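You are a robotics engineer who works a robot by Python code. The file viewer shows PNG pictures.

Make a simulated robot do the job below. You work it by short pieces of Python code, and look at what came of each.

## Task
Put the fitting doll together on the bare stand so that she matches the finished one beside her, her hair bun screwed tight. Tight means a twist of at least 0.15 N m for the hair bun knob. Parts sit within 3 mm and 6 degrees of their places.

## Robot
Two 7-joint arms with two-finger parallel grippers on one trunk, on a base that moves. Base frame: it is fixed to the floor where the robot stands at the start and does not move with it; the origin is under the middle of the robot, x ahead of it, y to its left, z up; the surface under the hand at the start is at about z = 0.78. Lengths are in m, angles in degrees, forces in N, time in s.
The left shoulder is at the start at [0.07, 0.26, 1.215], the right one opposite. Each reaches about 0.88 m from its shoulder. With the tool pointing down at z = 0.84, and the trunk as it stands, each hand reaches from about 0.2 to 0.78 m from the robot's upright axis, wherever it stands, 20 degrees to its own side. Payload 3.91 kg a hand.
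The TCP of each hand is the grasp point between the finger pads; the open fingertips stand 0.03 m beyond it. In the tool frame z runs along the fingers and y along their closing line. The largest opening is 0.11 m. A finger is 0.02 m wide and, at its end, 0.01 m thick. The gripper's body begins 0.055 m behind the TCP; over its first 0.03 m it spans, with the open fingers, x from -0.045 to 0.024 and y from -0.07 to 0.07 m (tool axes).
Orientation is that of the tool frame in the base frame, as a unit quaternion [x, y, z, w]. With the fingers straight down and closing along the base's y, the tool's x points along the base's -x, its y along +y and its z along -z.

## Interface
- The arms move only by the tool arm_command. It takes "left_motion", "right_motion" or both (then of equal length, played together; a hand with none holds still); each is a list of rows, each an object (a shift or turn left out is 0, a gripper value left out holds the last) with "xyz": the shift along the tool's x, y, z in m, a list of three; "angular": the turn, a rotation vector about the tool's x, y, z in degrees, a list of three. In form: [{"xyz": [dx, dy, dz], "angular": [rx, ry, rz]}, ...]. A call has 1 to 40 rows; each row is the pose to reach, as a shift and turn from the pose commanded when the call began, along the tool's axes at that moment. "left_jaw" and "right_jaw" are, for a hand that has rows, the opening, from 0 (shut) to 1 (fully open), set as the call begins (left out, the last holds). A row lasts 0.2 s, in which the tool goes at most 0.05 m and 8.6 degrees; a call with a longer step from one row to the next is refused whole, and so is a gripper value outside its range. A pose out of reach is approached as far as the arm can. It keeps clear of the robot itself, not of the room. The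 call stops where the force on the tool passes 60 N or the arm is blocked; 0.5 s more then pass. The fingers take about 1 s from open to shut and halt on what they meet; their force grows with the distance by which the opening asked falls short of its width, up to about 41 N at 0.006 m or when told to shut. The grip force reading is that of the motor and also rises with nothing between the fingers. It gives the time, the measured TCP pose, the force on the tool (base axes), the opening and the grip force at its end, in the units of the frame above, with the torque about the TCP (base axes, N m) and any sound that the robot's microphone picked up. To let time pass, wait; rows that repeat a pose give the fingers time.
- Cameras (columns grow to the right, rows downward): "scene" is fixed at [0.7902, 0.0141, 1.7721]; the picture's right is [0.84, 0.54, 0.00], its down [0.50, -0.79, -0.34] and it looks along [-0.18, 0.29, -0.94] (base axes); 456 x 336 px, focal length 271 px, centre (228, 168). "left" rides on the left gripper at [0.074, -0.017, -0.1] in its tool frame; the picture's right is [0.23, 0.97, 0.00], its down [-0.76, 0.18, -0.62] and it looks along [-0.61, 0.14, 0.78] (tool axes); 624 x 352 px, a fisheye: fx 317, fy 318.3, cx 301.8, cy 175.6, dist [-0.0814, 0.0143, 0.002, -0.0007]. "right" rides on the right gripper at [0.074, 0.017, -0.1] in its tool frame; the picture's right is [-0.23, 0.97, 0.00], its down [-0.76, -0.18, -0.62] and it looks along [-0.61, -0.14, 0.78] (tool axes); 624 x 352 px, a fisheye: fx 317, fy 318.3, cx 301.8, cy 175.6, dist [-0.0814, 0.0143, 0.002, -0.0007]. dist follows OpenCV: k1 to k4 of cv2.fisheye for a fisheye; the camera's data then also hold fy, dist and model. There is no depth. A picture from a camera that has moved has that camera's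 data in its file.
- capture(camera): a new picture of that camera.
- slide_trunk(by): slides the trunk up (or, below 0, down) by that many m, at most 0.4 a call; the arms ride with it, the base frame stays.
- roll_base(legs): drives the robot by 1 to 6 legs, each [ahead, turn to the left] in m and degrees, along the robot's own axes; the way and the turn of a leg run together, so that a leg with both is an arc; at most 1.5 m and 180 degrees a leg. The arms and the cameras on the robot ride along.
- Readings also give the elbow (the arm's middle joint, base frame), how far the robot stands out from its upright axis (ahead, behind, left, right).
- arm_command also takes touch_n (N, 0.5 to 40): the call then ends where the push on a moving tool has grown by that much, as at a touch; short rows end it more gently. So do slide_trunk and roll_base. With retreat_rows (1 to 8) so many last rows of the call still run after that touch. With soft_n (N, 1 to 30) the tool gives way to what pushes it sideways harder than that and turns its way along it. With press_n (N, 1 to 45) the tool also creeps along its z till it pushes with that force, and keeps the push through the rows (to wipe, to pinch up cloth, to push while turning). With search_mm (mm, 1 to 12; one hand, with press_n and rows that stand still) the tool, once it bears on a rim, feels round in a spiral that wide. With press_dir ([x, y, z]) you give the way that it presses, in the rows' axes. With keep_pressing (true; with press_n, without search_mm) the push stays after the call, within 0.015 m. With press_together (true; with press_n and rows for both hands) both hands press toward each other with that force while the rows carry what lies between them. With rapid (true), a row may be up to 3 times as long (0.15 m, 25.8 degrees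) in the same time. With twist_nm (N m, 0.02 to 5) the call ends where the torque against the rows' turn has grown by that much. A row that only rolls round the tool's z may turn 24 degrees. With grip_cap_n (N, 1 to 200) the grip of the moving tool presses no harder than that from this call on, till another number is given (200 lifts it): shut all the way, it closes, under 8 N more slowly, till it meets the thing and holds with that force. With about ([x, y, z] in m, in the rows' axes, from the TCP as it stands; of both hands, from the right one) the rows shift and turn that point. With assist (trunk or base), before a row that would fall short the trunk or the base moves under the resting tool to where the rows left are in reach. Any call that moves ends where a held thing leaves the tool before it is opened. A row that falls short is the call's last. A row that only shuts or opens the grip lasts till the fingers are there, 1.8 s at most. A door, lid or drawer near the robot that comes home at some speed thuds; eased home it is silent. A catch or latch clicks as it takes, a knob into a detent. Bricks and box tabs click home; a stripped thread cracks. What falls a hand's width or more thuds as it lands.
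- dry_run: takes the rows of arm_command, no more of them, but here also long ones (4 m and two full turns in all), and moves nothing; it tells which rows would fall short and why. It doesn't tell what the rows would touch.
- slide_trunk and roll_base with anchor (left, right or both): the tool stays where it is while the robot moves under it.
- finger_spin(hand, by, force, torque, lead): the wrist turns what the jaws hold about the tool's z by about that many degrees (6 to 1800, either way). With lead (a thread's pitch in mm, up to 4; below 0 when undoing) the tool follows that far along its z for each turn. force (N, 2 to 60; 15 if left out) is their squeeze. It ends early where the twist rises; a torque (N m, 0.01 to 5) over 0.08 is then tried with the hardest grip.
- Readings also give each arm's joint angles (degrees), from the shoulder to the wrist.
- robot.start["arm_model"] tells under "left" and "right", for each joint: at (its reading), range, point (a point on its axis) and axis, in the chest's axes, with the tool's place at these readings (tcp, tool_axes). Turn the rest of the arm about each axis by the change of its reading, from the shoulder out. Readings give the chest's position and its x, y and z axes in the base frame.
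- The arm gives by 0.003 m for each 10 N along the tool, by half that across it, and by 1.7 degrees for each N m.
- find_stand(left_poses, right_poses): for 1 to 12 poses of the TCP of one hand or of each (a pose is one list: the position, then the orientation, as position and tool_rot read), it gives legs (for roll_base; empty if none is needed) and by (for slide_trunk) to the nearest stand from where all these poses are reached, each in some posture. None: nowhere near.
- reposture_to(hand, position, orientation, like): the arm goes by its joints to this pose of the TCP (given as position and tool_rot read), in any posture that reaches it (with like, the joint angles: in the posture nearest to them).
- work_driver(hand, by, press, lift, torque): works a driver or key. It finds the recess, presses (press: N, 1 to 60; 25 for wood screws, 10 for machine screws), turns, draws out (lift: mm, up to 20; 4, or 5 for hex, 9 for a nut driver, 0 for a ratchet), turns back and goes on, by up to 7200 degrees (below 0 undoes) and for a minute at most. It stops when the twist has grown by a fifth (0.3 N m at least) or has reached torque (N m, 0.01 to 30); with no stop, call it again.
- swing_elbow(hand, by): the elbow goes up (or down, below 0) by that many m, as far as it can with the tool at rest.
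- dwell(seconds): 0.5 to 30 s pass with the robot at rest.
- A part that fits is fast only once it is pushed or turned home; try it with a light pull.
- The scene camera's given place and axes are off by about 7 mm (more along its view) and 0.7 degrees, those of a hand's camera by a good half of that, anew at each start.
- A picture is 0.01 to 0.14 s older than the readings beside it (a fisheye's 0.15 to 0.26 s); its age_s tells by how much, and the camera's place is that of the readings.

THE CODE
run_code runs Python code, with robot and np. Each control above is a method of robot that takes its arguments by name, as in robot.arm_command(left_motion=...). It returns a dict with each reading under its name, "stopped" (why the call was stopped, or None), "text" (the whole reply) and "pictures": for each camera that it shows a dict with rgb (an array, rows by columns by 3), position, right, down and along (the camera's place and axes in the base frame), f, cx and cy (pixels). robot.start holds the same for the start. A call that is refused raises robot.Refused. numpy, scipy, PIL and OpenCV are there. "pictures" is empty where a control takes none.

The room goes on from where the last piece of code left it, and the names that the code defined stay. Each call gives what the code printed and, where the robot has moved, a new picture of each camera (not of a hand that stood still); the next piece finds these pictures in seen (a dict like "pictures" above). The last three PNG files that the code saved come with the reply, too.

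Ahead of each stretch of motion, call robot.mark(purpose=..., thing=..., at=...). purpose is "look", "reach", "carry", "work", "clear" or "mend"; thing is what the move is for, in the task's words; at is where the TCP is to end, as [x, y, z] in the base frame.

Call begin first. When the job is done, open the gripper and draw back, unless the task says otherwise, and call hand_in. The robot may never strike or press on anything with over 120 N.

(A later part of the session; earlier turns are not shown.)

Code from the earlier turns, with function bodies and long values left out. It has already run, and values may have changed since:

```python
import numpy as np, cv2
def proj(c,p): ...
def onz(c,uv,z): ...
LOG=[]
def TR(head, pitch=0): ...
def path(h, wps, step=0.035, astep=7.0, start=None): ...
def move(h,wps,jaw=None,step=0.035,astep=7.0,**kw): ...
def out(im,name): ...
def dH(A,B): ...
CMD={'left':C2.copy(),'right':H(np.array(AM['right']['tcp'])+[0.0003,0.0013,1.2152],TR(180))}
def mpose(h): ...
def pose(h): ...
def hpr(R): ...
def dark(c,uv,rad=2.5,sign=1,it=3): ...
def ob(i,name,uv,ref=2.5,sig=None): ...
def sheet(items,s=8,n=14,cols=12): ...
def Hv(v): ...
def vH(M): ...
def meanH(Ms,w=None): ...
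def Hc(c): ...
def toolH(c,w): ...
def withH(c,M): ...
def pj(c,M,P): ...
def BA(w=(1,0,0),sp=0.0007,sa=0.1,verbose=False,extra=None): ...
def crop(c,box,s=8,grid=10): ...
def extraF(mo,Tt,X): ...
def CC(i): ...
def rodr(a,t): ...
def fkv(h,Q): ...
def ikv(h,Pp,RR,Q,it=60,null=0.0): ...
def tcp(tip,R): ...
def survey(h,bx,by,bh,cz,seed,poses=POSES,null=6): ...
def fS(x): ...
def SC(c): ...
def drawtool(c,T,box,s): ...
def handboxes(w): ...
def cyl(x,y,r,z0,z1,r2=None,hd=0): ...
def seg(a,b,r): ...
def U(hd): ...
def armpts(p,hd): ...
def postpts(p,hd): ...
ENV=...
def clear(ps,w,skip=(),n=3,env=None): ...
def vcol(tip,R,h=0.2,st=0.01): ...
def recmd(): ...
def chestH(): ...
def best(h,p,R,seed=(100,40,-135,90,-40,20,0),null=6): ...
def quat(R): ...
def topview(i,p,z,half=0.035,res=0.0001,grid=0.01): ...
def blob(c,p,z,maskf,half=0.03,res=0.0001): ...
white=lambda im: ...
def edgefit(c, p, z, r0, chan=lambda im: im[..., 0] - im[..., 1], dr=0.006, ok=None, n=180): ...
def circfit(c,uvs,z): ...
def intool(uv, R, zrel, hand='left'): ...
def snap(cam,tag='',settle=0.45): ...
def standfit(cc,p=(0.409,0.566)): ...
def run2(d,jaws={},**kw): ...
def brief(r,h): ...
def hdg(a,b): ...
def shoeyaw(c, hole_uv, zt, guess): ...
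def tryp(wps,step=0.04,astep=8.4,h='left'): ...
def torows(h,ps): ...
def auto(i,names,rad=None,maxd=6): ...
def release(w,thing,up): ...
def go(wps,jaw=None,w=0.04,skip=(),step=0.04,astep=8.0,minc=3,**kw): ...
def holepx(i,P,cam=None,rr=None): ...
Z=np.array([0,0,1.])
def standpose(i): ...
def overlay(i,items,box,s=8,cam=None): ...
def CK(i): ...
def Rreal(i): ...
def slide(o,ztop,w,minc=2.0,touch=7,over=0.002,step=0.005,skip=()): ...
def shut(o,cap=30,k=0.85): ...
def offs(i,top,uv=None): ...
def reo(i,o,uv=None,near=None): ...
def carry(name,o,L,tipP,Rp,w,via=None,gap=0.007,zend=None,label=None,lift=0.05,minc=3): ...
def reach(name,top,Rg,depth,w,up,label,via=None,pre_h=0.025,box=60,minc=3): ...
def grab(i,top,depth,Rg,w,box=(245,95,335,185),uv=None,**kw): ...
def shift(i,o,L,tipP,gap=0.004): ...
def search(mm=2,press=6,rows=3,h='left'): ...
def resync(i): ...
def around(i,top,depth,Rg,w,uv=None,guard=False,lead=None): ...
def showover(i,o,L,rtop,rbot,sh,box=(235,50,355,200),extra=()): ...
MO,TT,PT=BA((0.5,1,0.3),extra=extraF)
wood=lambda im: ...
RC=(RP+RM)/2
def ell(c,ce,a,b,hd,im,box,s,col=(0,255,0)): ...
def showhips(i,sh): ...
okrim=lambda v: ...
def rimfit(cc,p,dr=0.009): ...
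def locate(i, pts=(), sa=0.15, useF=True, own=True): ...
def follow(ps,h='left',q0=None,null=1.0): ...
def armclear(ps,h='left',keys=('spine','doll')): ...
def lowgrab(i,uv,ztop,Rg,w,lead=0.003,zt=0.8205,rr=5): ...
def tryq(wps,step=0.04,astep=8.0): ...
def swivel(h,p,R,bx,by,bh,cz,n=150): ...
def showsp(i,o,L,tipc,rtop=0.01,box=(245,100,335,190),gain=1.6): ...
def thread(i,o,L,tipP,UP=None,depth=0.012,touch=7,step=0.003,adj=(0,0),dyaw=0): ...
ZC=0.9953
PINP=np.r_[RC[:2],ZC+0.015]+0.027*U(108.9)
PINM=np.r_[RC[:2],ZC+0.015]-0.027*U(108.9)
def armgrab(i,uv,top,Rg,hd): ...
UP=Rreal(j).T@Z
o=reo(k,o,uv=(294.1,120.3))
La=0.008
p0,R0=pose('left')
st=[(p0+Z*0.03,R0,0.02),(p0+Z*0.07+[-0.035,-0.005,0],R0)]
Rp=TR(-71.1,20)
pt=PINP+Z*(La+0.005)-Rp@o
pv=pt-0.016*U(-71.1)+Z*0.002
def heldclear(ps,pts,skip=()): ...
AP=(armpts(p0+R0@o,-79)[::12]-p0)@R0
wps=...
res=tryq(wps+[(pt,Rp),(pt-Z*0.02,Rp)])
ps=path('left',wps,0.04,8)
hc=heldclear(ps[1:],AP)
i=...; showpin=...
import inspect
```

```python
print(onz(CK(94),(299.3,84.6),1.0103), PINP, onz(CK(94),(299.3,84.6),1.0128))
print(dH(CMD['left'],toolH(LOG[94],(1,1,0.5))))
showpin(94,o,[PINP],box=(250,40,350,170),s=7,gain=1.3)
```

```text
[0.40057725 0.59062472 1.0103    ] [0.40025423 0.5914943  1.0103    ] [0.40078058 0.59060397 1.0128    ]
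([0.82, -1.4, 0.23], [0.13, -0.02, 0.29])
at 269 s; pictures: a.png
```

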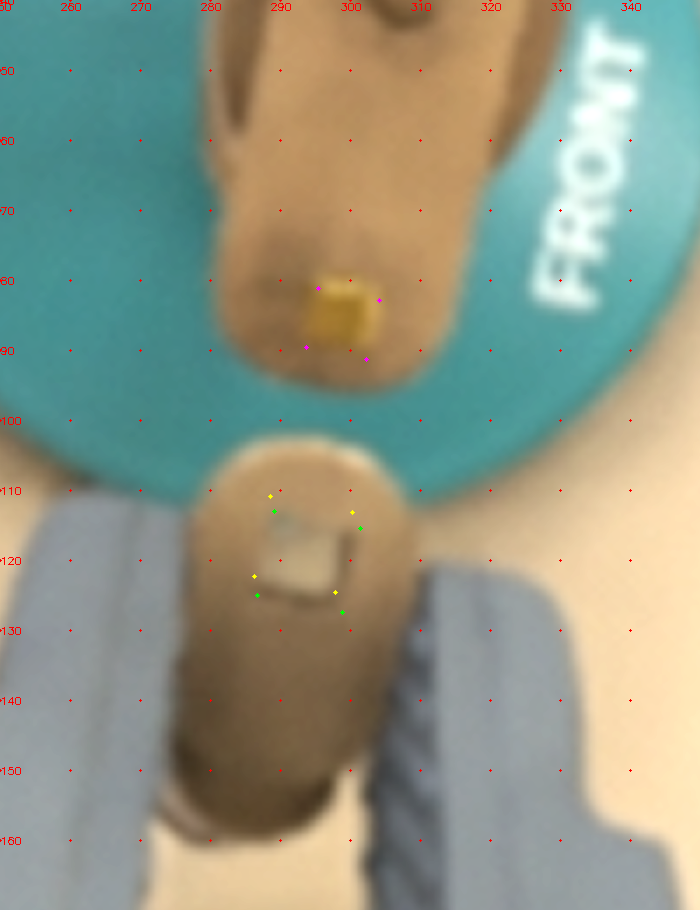

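```python
tipc=onz(CK(94),(299.0,85.0),1.0105); print(tipc)
robot.mark(purpose='carry',thing='arm',at=[0.400,0.607,1.031])
i=shift(94,o,La,tipc,gap=0.004)
showpin(i,o,[tipc],box=(255,70,345,170),s=8,gain=1.3)
```

```text
[0.40061919 0.59088501 1.0105    ]
shift mm [  5.5 -15.8  -6.8]
left t 270.5 ok p [0.3952, 0.6075, 1.0488] d_mm [-0.3, 0.2, -0.2] hpr -71.4 19.9 -0.3 F [0.1, -0.1, -0.6] T [0.05, 0.02, -0.05] w 0.0149 gf 40.9 q [63, 111, -106, 88, -42, 29, -159]
pic 95 left shifted t 270.5
at 271 s; pictures: scene, left, a.png
```

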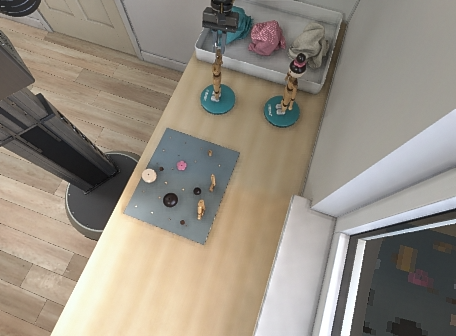

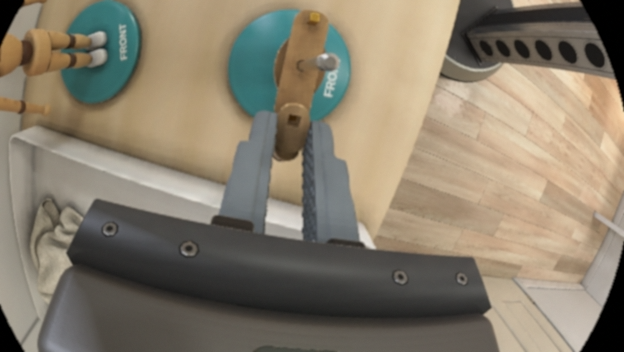

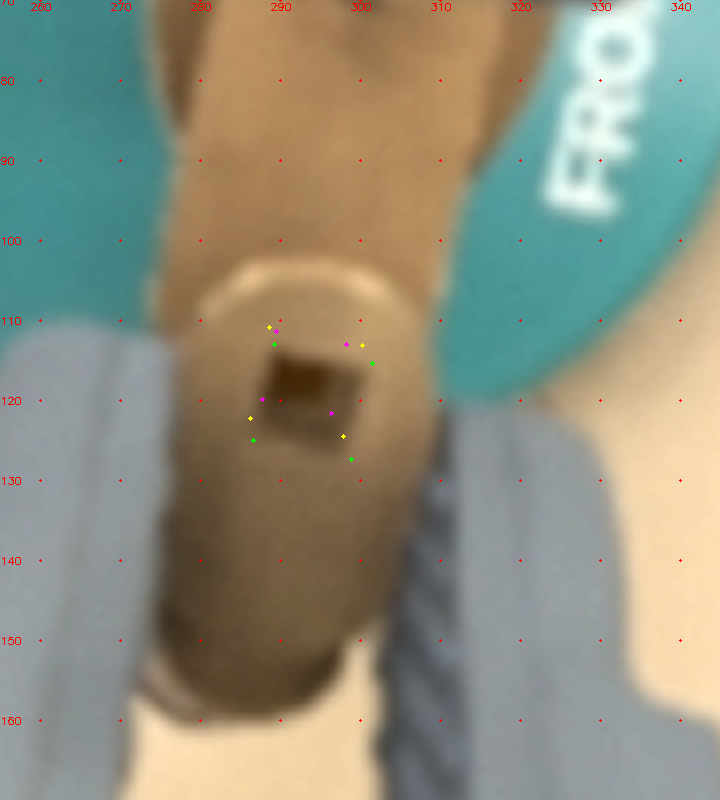

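```python
tipc=onz(CK(95),(292.7,117.0),1.0105); print(tipc)
r=thread(95,o,La,tipc,None,depth=0.0165,touch=6,step=0.003)
c=snap('left','arm on pin'); i=len(LOG)-1
print(r['stopped'])
out(crop(c,(240,20,360,180),6),'a.png')
```

```text
[0.40063657 0.59118006 1.0105    ]
foot to tip mm [ 0.   0.3 -4. ]
left t 272.6 ok p [0.3948, 0.6068, 1.0296] d_mm [-0.7, -0.7, 1.1] hpr -71.4 20.0 -0.3 F [0.6, 1.3, 3.1] T [-0.04, -0.03, 0.01] w 0.0149 gf 40.9 q [64, 109, -111, 86, -37, 29, -158]
foot below tip mm 15.4
pic 96 left arm on pin t 272.6
None
at 273 s; pictures: scene, left, a.png
```

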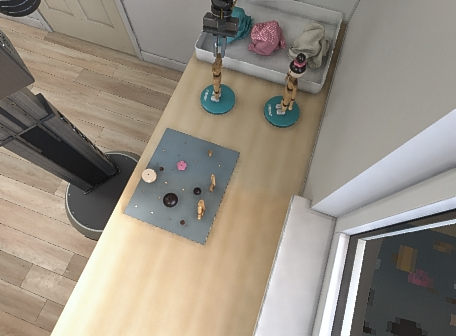

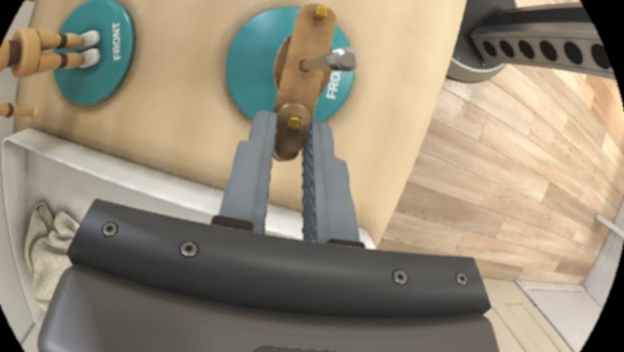

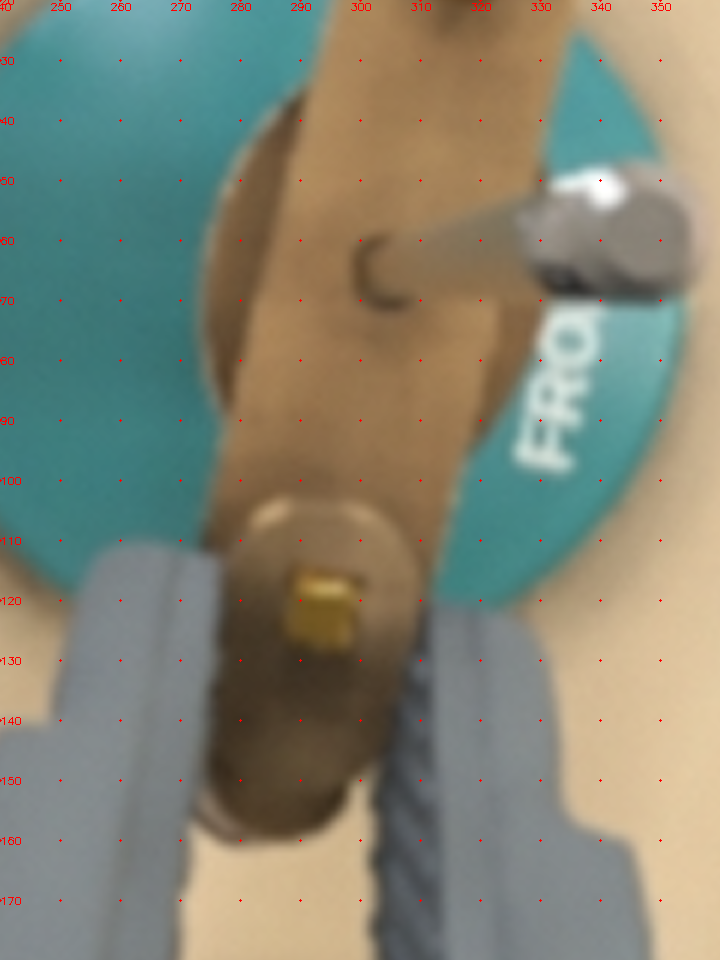

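```python
print({k:(len(v),v.min(0).round(3).tolist(),v.max(0).round(3).tolist()) for k,v in ENV.items()})
print({k:np.round(v,4) for k,v in PT.items()})
```

```text
{'flower': (295, [0.438, 0.213, 0.784], [0.476, 0.251, 0.794]), 'head': (1134, [0.36, 0.104, 0.784], [0.412, 0.156, 0.823]), 'neck': (230, [0.515, 0.326, 0.784], [0.53, 0.34, 0.808]), 'armA': (1620, [0.614, 0.096, 0.797], [0.637, 0.147, 0.894]), 'postA': (1070, [0.614, 0.104, 0.784], [0.636, 0.147, 0.884]), 'postB': (1070, [0.597, 0.201, 0.784], [0.618, 0.243, 0.885]), 'bun': (450, [0.553, 0.166, 0.784], [0.581, 0.194, 0.81]), 'hair': (696, [0.472, 0.072, 0.784], [0.528, 0.128, 0.803]), 'cap1': (138, [0.391, 0.176, 0.784], [0.406, 0.19, 0.797]), 'cap2': (138, [0.576, 0.049, 0.784], [0.59, 0.063, 0.797]), 'pegs': (528, [0.36, 0.039, 0.784], [0.602, 0.335, 0.798]), 'doll': (13168, [0.625, 0.589, 0.79], [0.719, 0.715, 1.12]), 'leg': (3328, [0.38, 0.54, 0.792], [0.425, 0.589, 0.907]), 'body': (960, [0.392, 0.541, 0.907], [0.426, 0.591, 0.938]), 'spine': (440, [0.406, 0.563, 0.938], [0.412, 0.568, 1.098]), 'waistOn': (280, [0.396, 0.553, 0.938], [0.422, 0.579, 0.954]), 'chestOn': (1395, [0.393, 0.534, 0.954], [0.425, 0.598, 1.01])}
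{'thighL': array([0.4131, 0.3184, 0.8295]), 'shinL': array([0.3495, 0.3051, 0.8271]), 'shoeA': array([0.3792, 0.2183, 0.7992]), 'flower': array([0.4583, 0.2315, 0.7936]), 'head': array([0.3863, 0.1286, 0.8215]), 'kneeL': array([0.5965, 0.3835, 0.8007]), 'rodP': array([0.406 , 0.5777, 0.9199]), 'rodM': array([0.4129, 0.5545, 0.9226]), 'baseP': array([0.4029, 0.5776, 0.8018]), 'baseM': array([0.4122, 0.5548, 0.797 ]), 'corner1': array([0.6182, 0.4023, 0.7844]), 'neck': array([0.5241, 0.3329, 0.8073]), 'chest': array([0.4938, 0.2739, 0.8275]), 'shoeB': array([0.5508, 0.2608, 0.7997]), 'hipbase': array([0.5801, 0.3227, 0.8163]), 'waist': array([0.5844, 0.1018, 0.8006]), 'armA': array([0.6236, 0.1383, 0.8923]), 'kneeR': array([0.6518, 0.0409, 0.7963]), 'hair': array([0.5019, 0.0985, 0.8043]), 'shinR': array([0.4741, 0.0244, 0.8273]), 'armB': array([0.6045, 0.2354, 0.8925]), 'hiptip': array([0.58  , 0.3212, 0.9733]), 'thighR': array([0.4105, 0.0112, 0.8295]), 'standC': array([0.4091, 0.5659, 0.7924])}
at 273 s; pictures: none, as the robot has not moved
```

```python
ENV['armOnP']=armpts(np.r_[PINP[:2],1.0035],108.9)
topA=np.array([0.6235,0.1385,0.8922]); RgA=TR(101,7)
p0,R0=pose('left'); u0=U(-71.1)
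preA=tcp(topA-0.0065*U(101)+Z*0.022,RgA)
wA=[(p0+Z*0.008-u0*0.002,R0,0.01),(p0+Z*0.028-u0*0.006+[-0.004,0,0],R0,0.025),
    (np.array([0.345,0.600,1.062]),TR(-66,20)),(np.array([0.315,0.52,1.055]),TR(-58,20)),(np.array([0.36,0.43,1.045]),TR(-42,20)),(np.array([0.44,0.36,1.03]),TR(-20,18)),
    (np.array([0.54,0.25,1.01]),TR(45,12)),(preA+[-0.015,0.02,0.035],TR(93,7)),(preA+[-0.002,0.003,0.015],RgA,0.03),(preA+Z*0.005,RgA),(preA+Z*0.001,RgA),(preA,RgA)]
ps,ok=tryp(wA,0.045,8.3); print(clear(ps[1:],0.028,n=5)); print(preA)
print(armclear(ps))
```

```text
30 every row is in reach
[('armOnP', 'finger', 21.1), ('armA', 'finger', 21.7), ('chestOn', 'finger', 21.8), ('spine', 'finger', 29.9), ('postA', 'finger', 30.8)]
[0.62543787 0.12853052 0.94397638]
({'spine': 104, 'doll': 230}, [77.0, 31.0, -110.0, 73.0, -68.0, -5.0, 74.0])
at 273 s; pictures: scene
```

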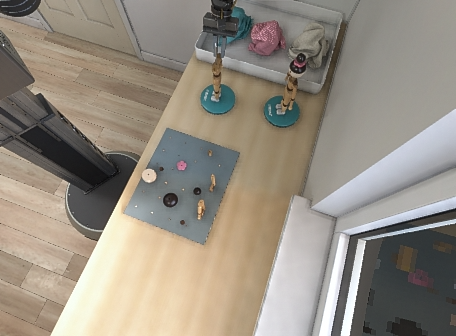

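```python
p0,R0=release(0.028,'arm',0.028)
robot.mark(purpose='reach',thing='second arm',at=np.r_[preA[:2],topA[2]+0.0265].tolist())
r=go(wA,jaw=0.028/0.11,w=0.028,step=0.045,astep=8.3)
c=snap('left','pre armA'); i=len(LOG)-1; uv=proj(CK(i),topA)[0]; print(uv.round(1))
out(crop(c,(uv[0]-50,uv[1]-50,uv[0]+50,uv[1]+70),7),'a.png')
```

```text
left t 273.1 ok p [0.395, 0.6079, 1.0283] d_mm [-0.5, 0.4, -0.2] hpr -71.4 20.0 -0.3 F [-0.1, -0.7, 0.2] T [0.03, 0.03, 0.0] w 0.0276 gf 0.0 q [64, 109, -111, 86, -37, 29, -158]
30 every row is in reach
[('armOnP', 'finger', 21.1), ('armA', 'finger', 21.7), ('chestOn', 'finger', 21.8)]
left t 279.5 ok p [0.6243, 0.1283, 0.9425] d_mm [-1.1, -0.2, -1.5] hpr 100.8 6.8 0.3 F [-0.1, -0.7, -0.2] T [-0.01, 0.04, 0.02] w 0.0276 gf 0.0 q [76, 32, -108, 73, -69, -6, 74]
pic 97 left pre armA t 279.5
[292.3 105.8]
at 280 s; pictures: scene, left, a.png
```

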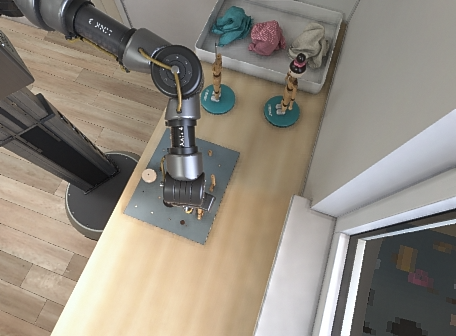

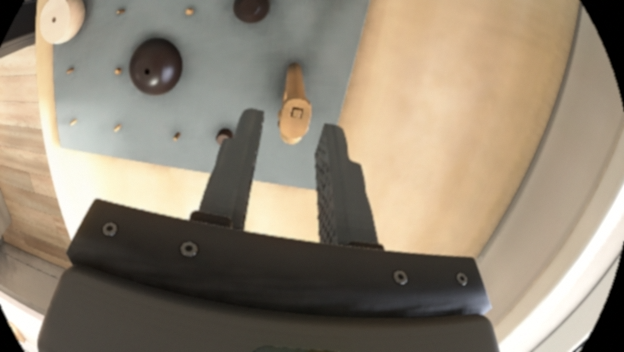

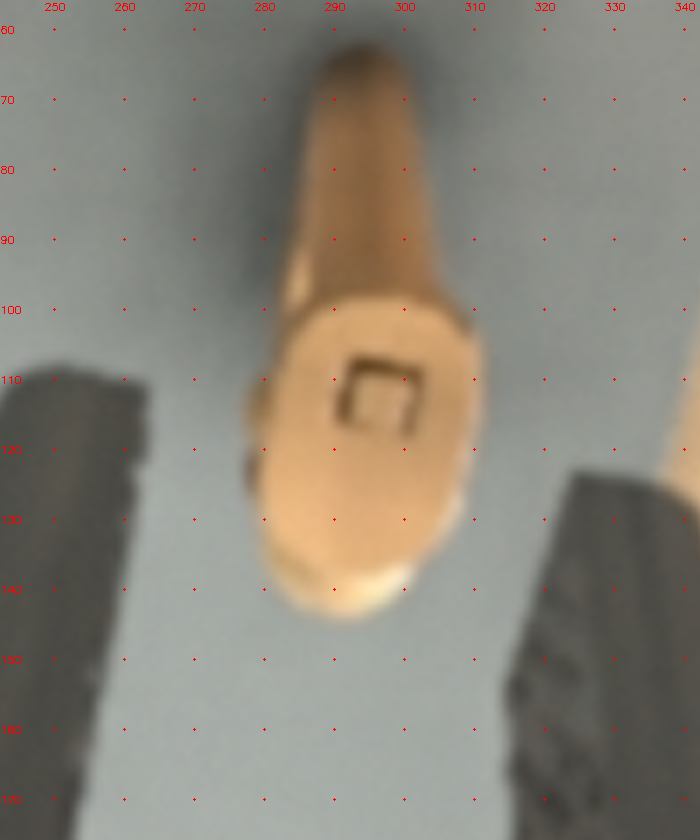

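```python
print(dH(CMD['left'],toolH(LOG[97],(1,1,0.5))))
for z in (0.888,0.8922,0.896): print(onz(CK(97),(296.3,112.8),z))
t=onz(CK(97),(296.3,112.8),0.8922)
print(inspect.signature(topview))
im=topview(97,t,t[2],0.025,0.00007)
out(im,'a.png')
cs=[onz(CK(97),q,0.8922) for q in [(291.8,106.5),(303,108.3),(301.3,118.6),(290.2,116.8)]]
print([round(np.degrees(np.arctan2(*(cs[(k+1)%4]-cs[k])[[1,0]])),1) for k in range(4)])
```

```text
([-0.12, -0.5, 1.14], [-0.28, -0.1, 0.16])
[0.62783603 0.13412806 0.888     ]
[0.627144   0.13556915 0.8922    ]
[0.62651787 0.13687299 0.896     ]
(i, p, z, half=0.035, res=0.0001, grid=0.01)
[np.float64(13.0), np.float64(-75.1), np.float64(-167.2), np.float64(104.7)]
at 280 s; pictures: a.png
```

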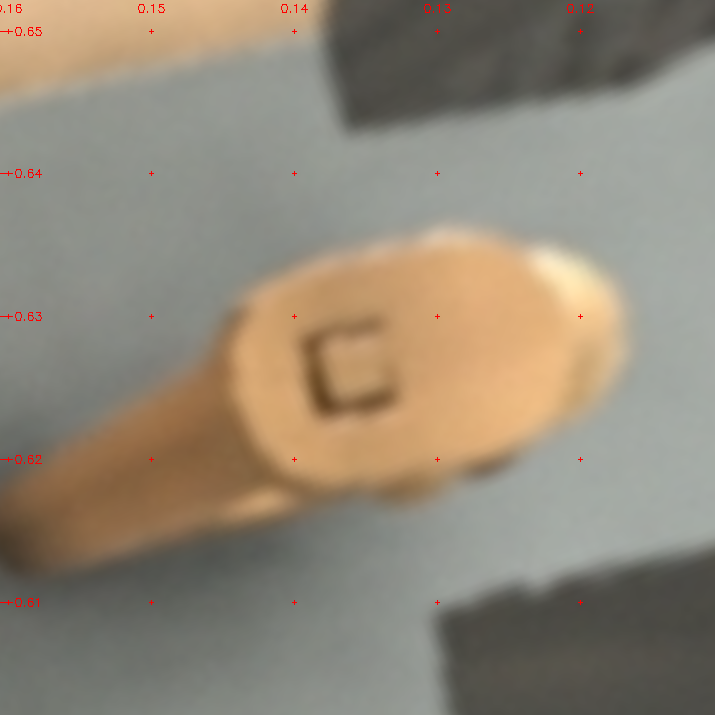

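```python
for k in ['hair','head']:
    print(k,proj(CK(97),PT[k])[0].round(1))
print(dark(LOG[97],(147,71),3), dark(LOG[97],(54.5,19.5),3))
print(onz(CK(97),(147,71.5),0.8043), onz(CK(97),(54.5,19.5),0.8215))
c=snap('left','again'); print(dH(CMD['left'],toolH(LOG[98],(1,1,0.5))))
out(crop(c,(20,0,330,160),3),'a.png')
print([ (k,LOG[k]['tag']) for k in range(86,99)])
```

```text
hair [146.2  68.7]
head [53.5 18.1]
(np.float64(146.65797518431935), np.float64(71.28735838877898)) (np.float64(53.52711703139867), np.float64(19.512844909609896))
[0.50342774 0.09615938 0.8043    ] [0.38830913 0.12737051 0.8215    ]
pic 98 left again t 279.5
([-0.12, -0.5, 1.14], [-0.28, -0.1, 0.16])
[(86, 'beside spine'), (87, 'chest on'), (88, 'chest down'), (89, 'released'), (90, 'pre armB'), (91, 'around tab'), (92, 'gripped'), (93, 'arm lifted'), (94, 'before pin P'), (95, 'shifted'), (96, 'arm on pin'), (97, 'pre armA'), (98, 'again')]
at 280 s; pictures: a.png
```

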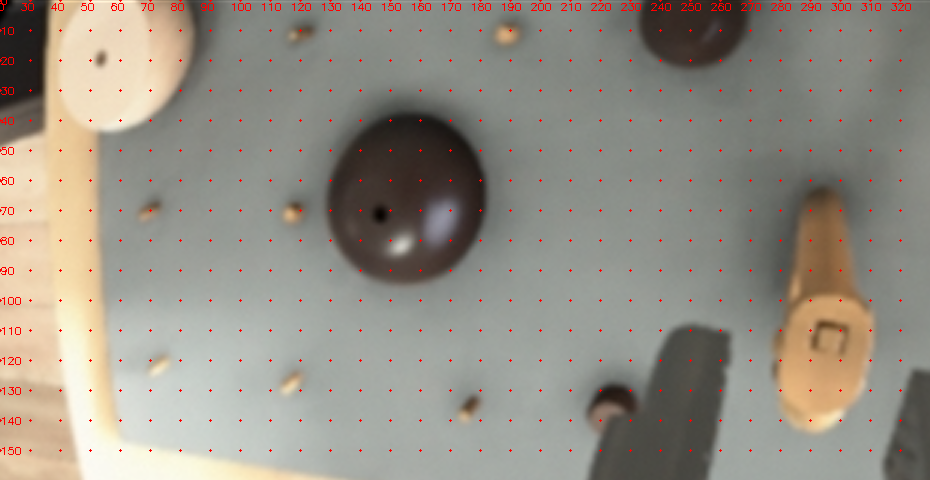

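```python
RgA=TR(103.5,7)
tA=armgrab(98,(296.3,112.8),topA,RgA,103.5); i=len(LOG)-1
print(proj(CK(i),tA)[0].round(1))
out(crop(LOG[i],(240,60,350,180),7),'a.png')
```

```text
[0.627  0.136  0.8933] [0.629  0.126  0.9198]
left t 281.0 ok p [0.6284, 0.1262, 0.9191] d_mm [-0.6, 0.2, -0.7] hpr 103.3 7.0 0.2 F [0.4, 0.0, -1.2] T [-0.02, 0.0, 0.0] w 0.0276 gf 0.0 q [74, 29, -108, 67, -67, -6, 73]
pic 99 left around tab t 281.0
[293.3 123.9]
at 281 s; pictures: scene, left, a.png
```

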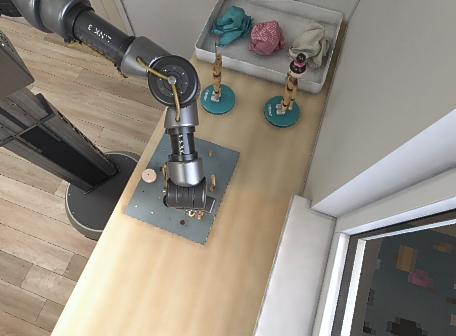

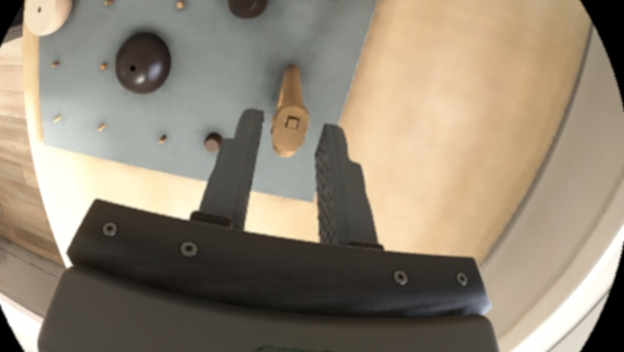

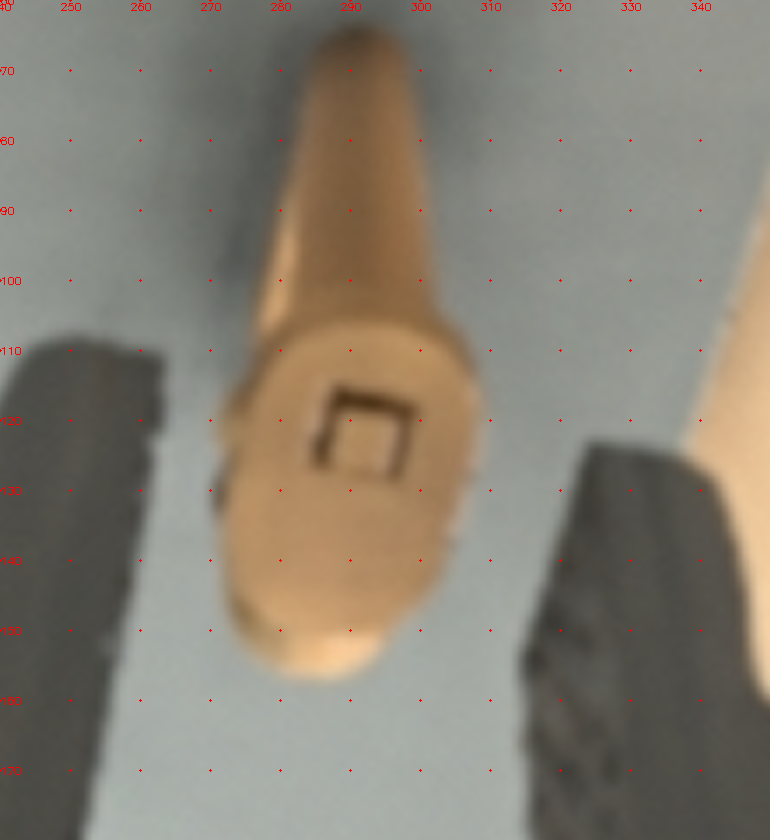

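```python
o=offs(99,tA,(292.0,122.3))
i=shut(o,cap=200)
out(crop(LOG[i],(240,60,350,180),7),'a.png')
```

```text
px [292.  122.3] in tool mm [ 7.5 -0.5 27.6]
left t 282.0 ok p [0.6265, 0.1247, 0.9206] d_mm [-1.8, -1.1, 0.8] hpr 103.2 6.9 0.1 F [-0.2, -0.3, 0.5] T [0.0, 0.01, -0.04] w 0.015 gf 40.9 q [74, 30, -108, 68, -67, -6, 73]
pic 100 left gripped t 282.0
at 282 s; pictures: scene, left, a.png
```

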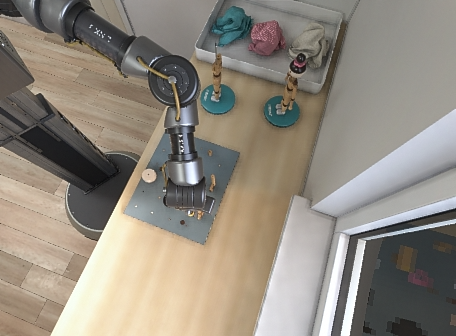

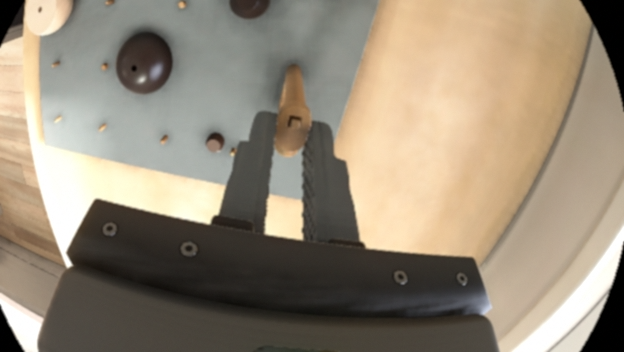

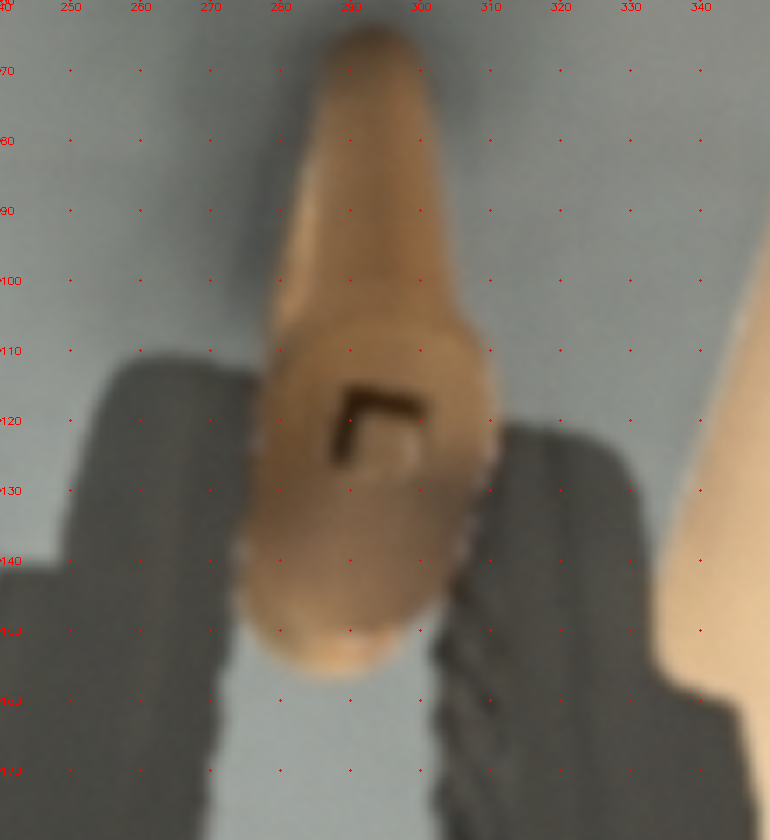

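```python
o=reo(100,o,(294.3,122.0)); UP=Rreal(100).T@Z
ENV.pop('armA',None)
RpA=TR(108.9,7); uM=U(108.9)
ptA=PINM+Z*(La+0.006)-RpA@o; pvA=ptA-uM*0.016
print(ptA,pvA)
p0,R0=pose('left')
wB=[(p0+Z*0.016,R0,0.008),(p0+Z*0.05+[-0.004,0.0,0],R0,0.03),(np.array([0.585,0.19,1.025]),TR(105,7)),(np.array([0.50,0.35,1.05]),TR(107,7)),(pvA-uM*0.05+Z*0.006,RpA),(pvA-uM*0.015+Z*0.002,RpA,0.035),(pvA-uM*0.003,RpA),(pvA,RpA),(pvA,RpA)]
ps,ok=tryp(wB,0.045); print(clear(ps[1:],0.016,n=5)); print(armclear(ps))
```

```text
px [294.3 122. ] in tool mm [ 7.9  0.5 27.7]
[0.42090076 0.52966431 1.05081056] [0.42608344 0.51452694 1.05081056]
20 every row is in reach
[('chestOn', 'finger', 16.3), ('postA', 'finger', 22.0), ('spine', 'body', 36.2), ('armOnP', 'finger', 62.1), ('waistOn', 'finger', 72.8)]
({'spine': 106, 'doll': 228}, [93.0, 101.0, -113.0, 112.0, -77.0, -12.0, 49.0])
at 282 s; pictures: scene
```

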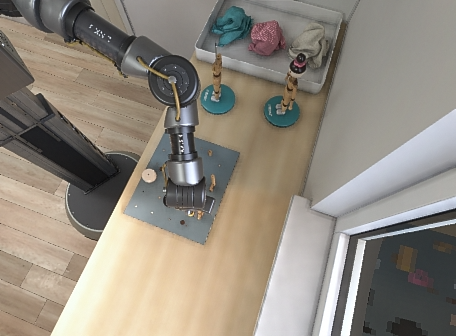

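```python
p0,R0=pose('left')
hp=(armpts(p0+R0@o,283.5)-p0)@R0
print(heldclear(ps[4:],hp[::4]))
robot.mark(purpose='carry',thing='second arm',at=(ptA-Z*0.021).tolist())
r=move('left',[(p0+Z*0.016,R0,0.005)],touch_n=10)
if r['stopped'] is None:
    r=go(wB[1:],w=0.016,step=0.045)
    c=snap('left','before pin M'); i=len(LOG)-1
    print(proj(CK(i),PINM)[0].round(1))
    showpin(i,o,[PINM],box=(250,40,350,170),s=7,gain=1.3)
```

```text
[('postA', 5), ('chestOn', 9), ('spine', 33)]
left t 283.2 ok p [0.6273, 0.1256, 0.9357] d_mm [-1.0, -0.2, -0.1] hpr 103.3 7.0 0.2 F [-0.7, -0.5, -0.3] T [-0.01, 0.01, -0.03] w 0.015 gf 40.8 q [75, 30, -108, 70, -69, -6, 75]
18 every row is in reach
[('chestOn', 'finger', 16.3), ('spine', 'body', 36.2), ('postA', 'finger', 55.7)]
left t 287.3 ok p [0.426, 0.5149, 1.0513] d_mm [-0.1, 0.4, 0.5] hpr 108.6 7.3 0.3 F [0.3, 0.0, 0.6] T [0.02, -0.02, 0.02] w 0.015 gf 41.7 q [90, 101, -112, 112, -75, -13, 49]
pic 101 left before pin M t 287.3
[300.4  82.6]
at 287 s; pictures: scene, left, a.png
```

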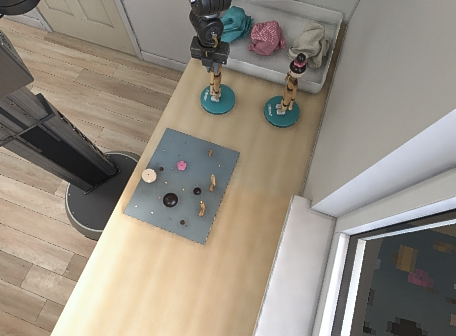

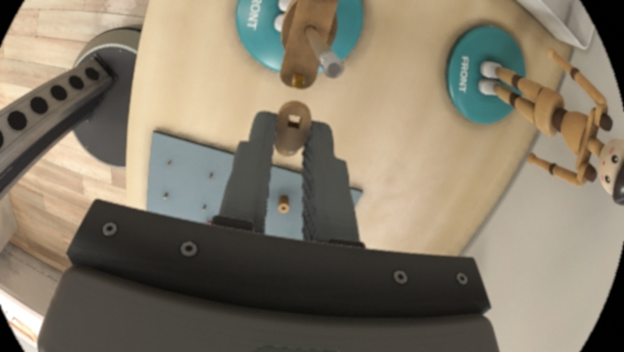

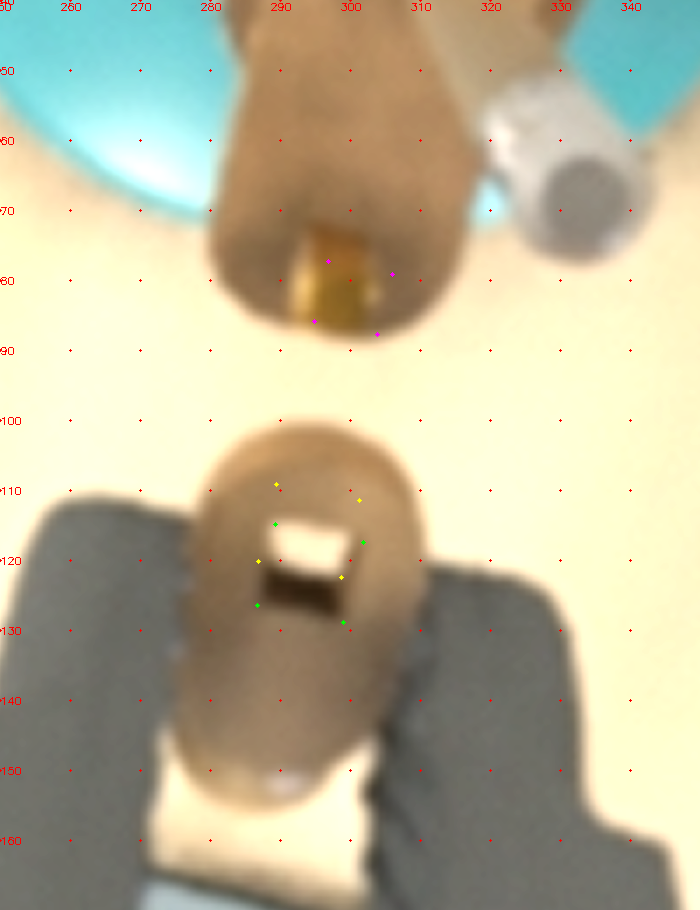

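```python
out(np.clip(crop(LOG[101],(280,62,320,96),20)*1.3,0,255).astype(np.uint8),'a.png')
out(topview(101,np.r_[RC[:2],0.9953]-0.015*uM,0.9953,0.035,0.0001),'b.png')
print(dH(CMD['left'],toolH(LOG[101],(1,1,0.5))))
print(onz(CK(101),(297.7,83),1.0105),PINM)
print(onz(CK(101),(333.6,68.3),1.0975),onz(CK(101),(333.6,68.3),1.095))
```

```text
([0.33, 0.69, -0.36], [-0.24, 0.18, 0.23])
[0.41666266 0.53956231 1.0105    ] [0.41774577 0.5404057  1.0103    ]
[0.40772486 0.56549866 1.0975    ] [0.40829786 0.56520727 1.095     ]
at 287 s; pictures: a.png, b.png
```

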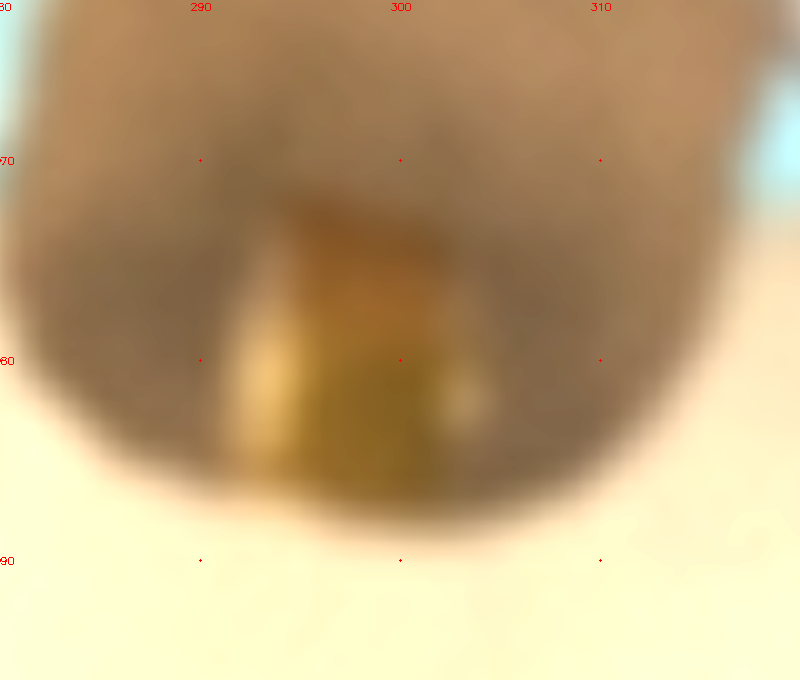

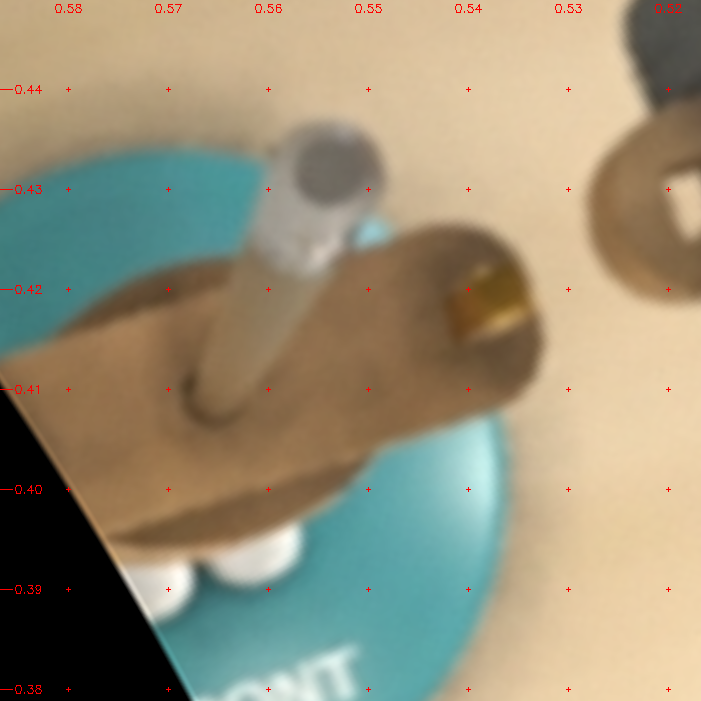

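```python
o=reo(101,o,(294.0,121.5))
tipc=onz(CK(101),(298.2,83.2),1.0105); print(tipc)
i=shift(101,o,La,tipc,gap=0.004)
showpin(i,o,[tipc],box=(255,70,345,170),s=8,gain=1.3)
```

```text
px [294.  121.5] in tool mm [ 8.1  0.3 27.7]
[0.4169292 0.5395991 1.0105   ]
shift mm [-5.9 14.1 -5.8]
left t 288.6 ok p [0.4191, 0.5287, 1.0497] d_mm [-1.1, 0.1, 0.7] hpr 108.6 7.3 0.3 F [-0.1, -0.1, -0.7] T [0.01, 0.01, 0.0] w 0.015 gf 40.9 q [90, 102, -112, 110, -74, -13, 46]
pic 102 left shifted t 288.6
at 289 s; pictures: scene, left, a.png
```

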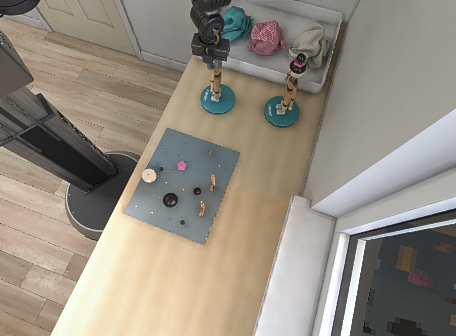

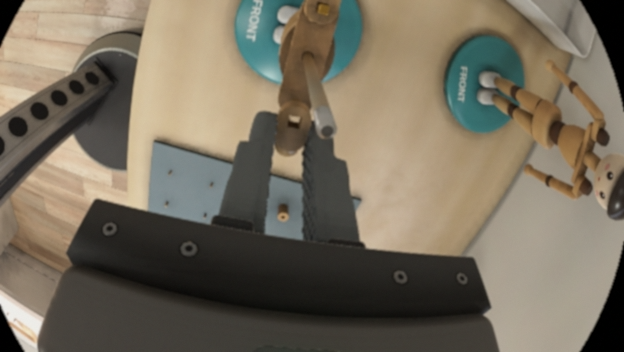

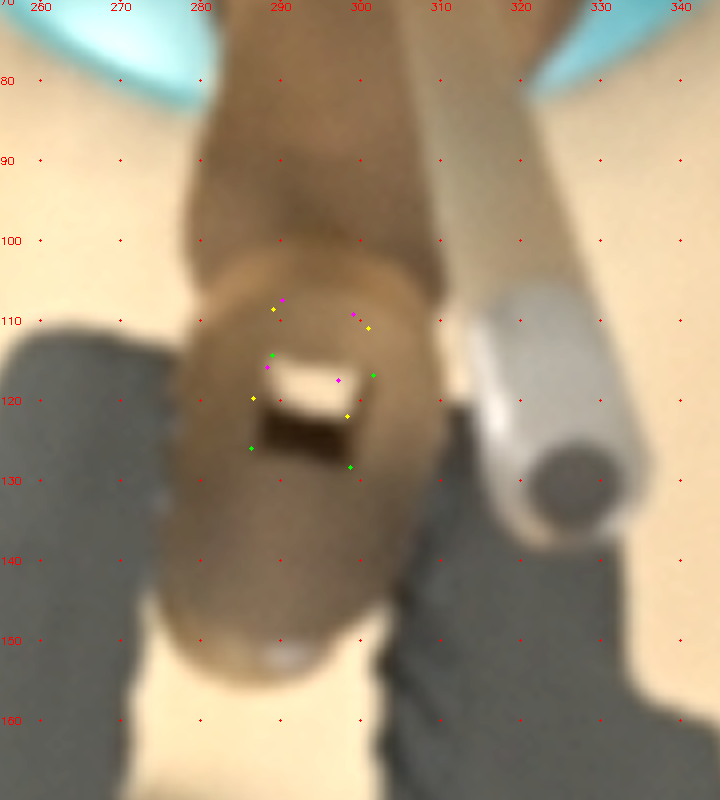

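```python
for z in (1.093,1.095,1.0975): print(z,onz(CK(101),(333.6,68.3),z).round(4),onz(CK(102),(326.8,130.8),z).round(4))
for k in (101,102):
    try: print(k,dH(LOG[k]['cmd'],locate(k)))
    except Exception as e: print(e)
out(np.clip(crop(LOG[102],(275,0,345,140),7)*1.4,0,255).astype(np.uint8),'a.png')
```

```text
1.093 [0.4088 0.565  1.093 ] [0.4094 0.5658 1.093 ]
1.095 [0.4083 0.5652 1.095 ] [0.4088 0.5664 1.095 ]
1.0975 [0.4077 0.5655 1.0975] [0.4079 0.5672 1.0975]
locate: tool - cmd mm [0.8 1.7 0.1] rot [-0.02  0.08 -0.02] sd [0.5 0.7 0.4] n 74 158 pt res []
101 ([1.36, 1.27, 0.1], [-0.16, 0.2, 0.27])
locate: tool - cmd mm [ 0.2  0.4 -0.3] rot [-0.01  0.05 -0.07] sd [0.5 0.7 0.3] n 89 157 pt res []
102 ([0.28, 0.33, 0.31], [-0.21, 0.18, 0.27])
at 289 s; pictures: a.png
```

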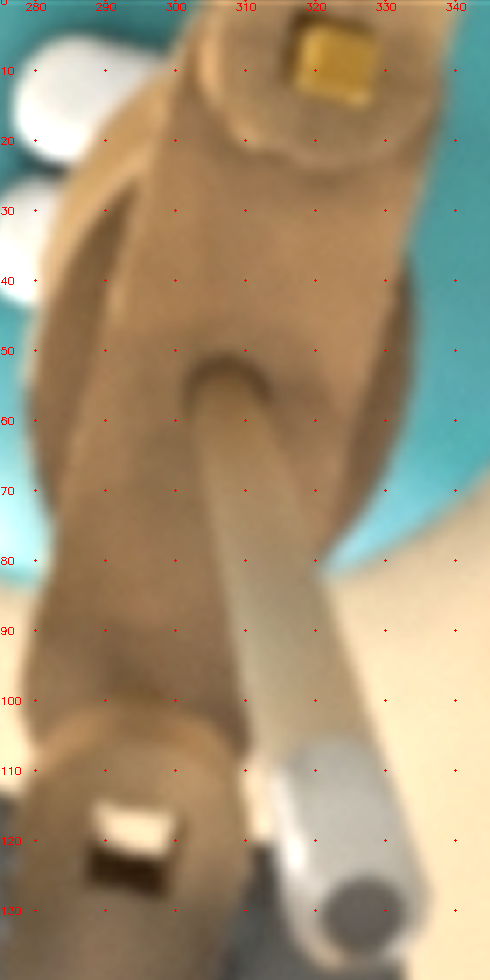

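```python
tipc2=tipc+[0.00050,0.00115,0]
r=thread(102,o,La,tipc2,None,depth=0.0165,touch=6,step=0.003)
c=snap('left','arm on pin M'); i=len(LOG)-1
print(r['stopped'])
out(np.clip(crop(c,(255,50,355,170),7)*1.3,0,255).astype(np.uint8),'a.png')
```

```text
foot to tip mm [ 0.5  1.2 -4. ]
left t 290.4 STOP p [0.4205, 0.5295, 1.0446] d_mm [-0.2, -0.2, -0.0] hpr 108.7 7.1 0.3 F [0.1, -0.7, -0.4] T [0.0, -0.01, 0.03] w 0.0149 gf 41.0 q [89, 102, -112, 110, -73, -13, 46]
   > stopped in row 6 (left hand): the force on the tool changed by as much as was asked; the commanded pose now lies on the row's line, as far along as the tool got
foot below tip mm 0.4
pic 103 left arm on pin M t 290.4
stopped in row 6 (left hand): the force on the tool changed by as much as was asked; the commanded pose now lies on the row's line, as far along as the tool got
at 290 s; pictures: scene, left, a.png
```

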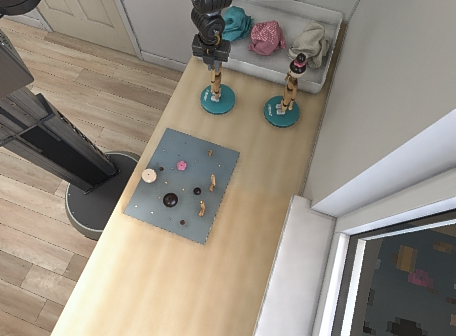

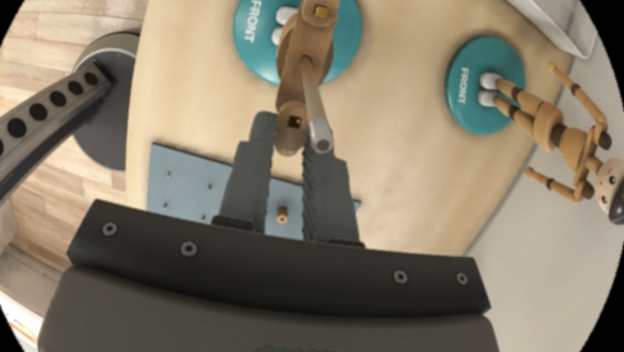

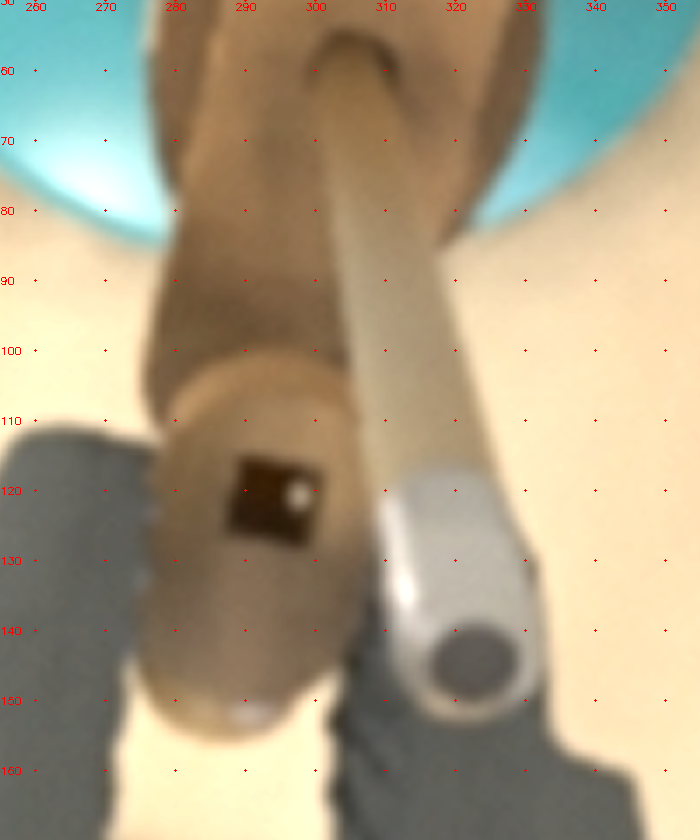

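```python
print(pose('left')[0],mpose('left')[0])
print(dH(LOG[103]['cmd'],locate(103)))
for z in (1.093,1.094,1.095): print(z,onz(CK(101),(333.6,68.3),z).round(4),onz(CK(102),(326.8,130.8),z).round(4),onz(CK(103),(322.5,144.7),z).round(4))
p,R=pose('left'); print('foot',p+Rreal(103)@o-Z*La, tipc2)
print('spine base',onz(CK(102),(307.3,57.0),0.9953),onz(CK(103),(305.2,60.6),0.9953))
print(R[:,1])
showpin(103,o,[tipc2],box=(270,90,320,140),s=14,gain=1.8)
```

```text
[0.42072491 0.52974147 1.0446    ] [0.4205 0.5295 1.0446]
locate: tool - cmd mm [ 0.4  1.  -0.6] rot [ 0.    0.04 -0.11] sd [0.4 0.7 0.3] n 90 159 pt res []
([0.71, 0.73, 0.74], [-0.17, 0.09, 0.29])
1.093 [0.4088 0.565  1.093 ] [0.4094 0.5658 1.093 ] [0.4095 0.5651 1.093 ]
1.094 [0.4085 0.5651 1.094 ] [0.4091 0.5661 1.094 ] [0.4092 0.5654 1.094 ]
1.095 [0.4083 0.5652 1.095 ] [0.4088 0.5664 1.095 ] [0.4088 0.5658 1.095 ]
foot [0.41741869 0.54069923 1.01010541] [0.4174292 0.5407491 1.0105   ]
spine base [0.40961537 0.56575962 0.9953    ] [0.40959166 0.56517483 0.9953    ]
[ 9.46085359e-01  3.23917418e-01 -6.93889390e-18]
at 290 s; pictures: a.png
```

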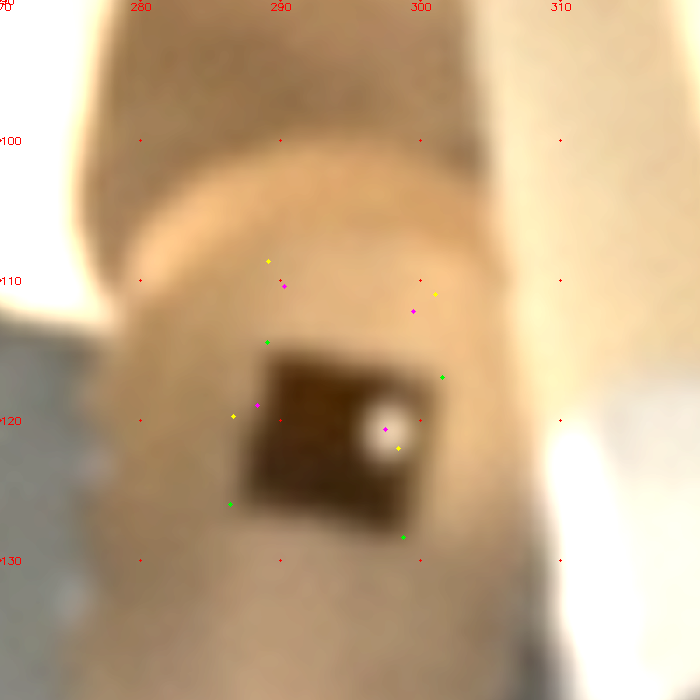

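```python
p,R=pose('left'); d=np.array([-0.0006,-0.0009,0])
r=move('left',[(p+d+Z*0.0005,R,0.002),(p+d+Z*0.0003,R),(p+d-Z*0.002,R,0.0012),(p+d-Z*0.0163,R,0.003)],touch_n=7)
print('down mm',(p[2]-mpose('left')[0][2])*1000)
c=snap('left','arm on pin M'); i=len(LOG)-1
out(np.clip(crop(c,(255,50,355,170),7)*1.3,0,255).astype(np.uint8),'a.png')
```

```text
left t 292.4 ok p [0.4194, 0.529, 1.0299] d_mm [-0.7, 0.2, 1.6] hpr 108.7 7.1 0.3 F [1.8, -2.4, 4.4] T [0.02, -0.03, -0.01] w 0.0149 gf 40.9 q [88, 101, -115, 109, -69, -13, 46]
down mm 14.700000124459933
pic 104 left arm on pin M t 292.4
at 292 s; pictures: scene, left, a.png
```

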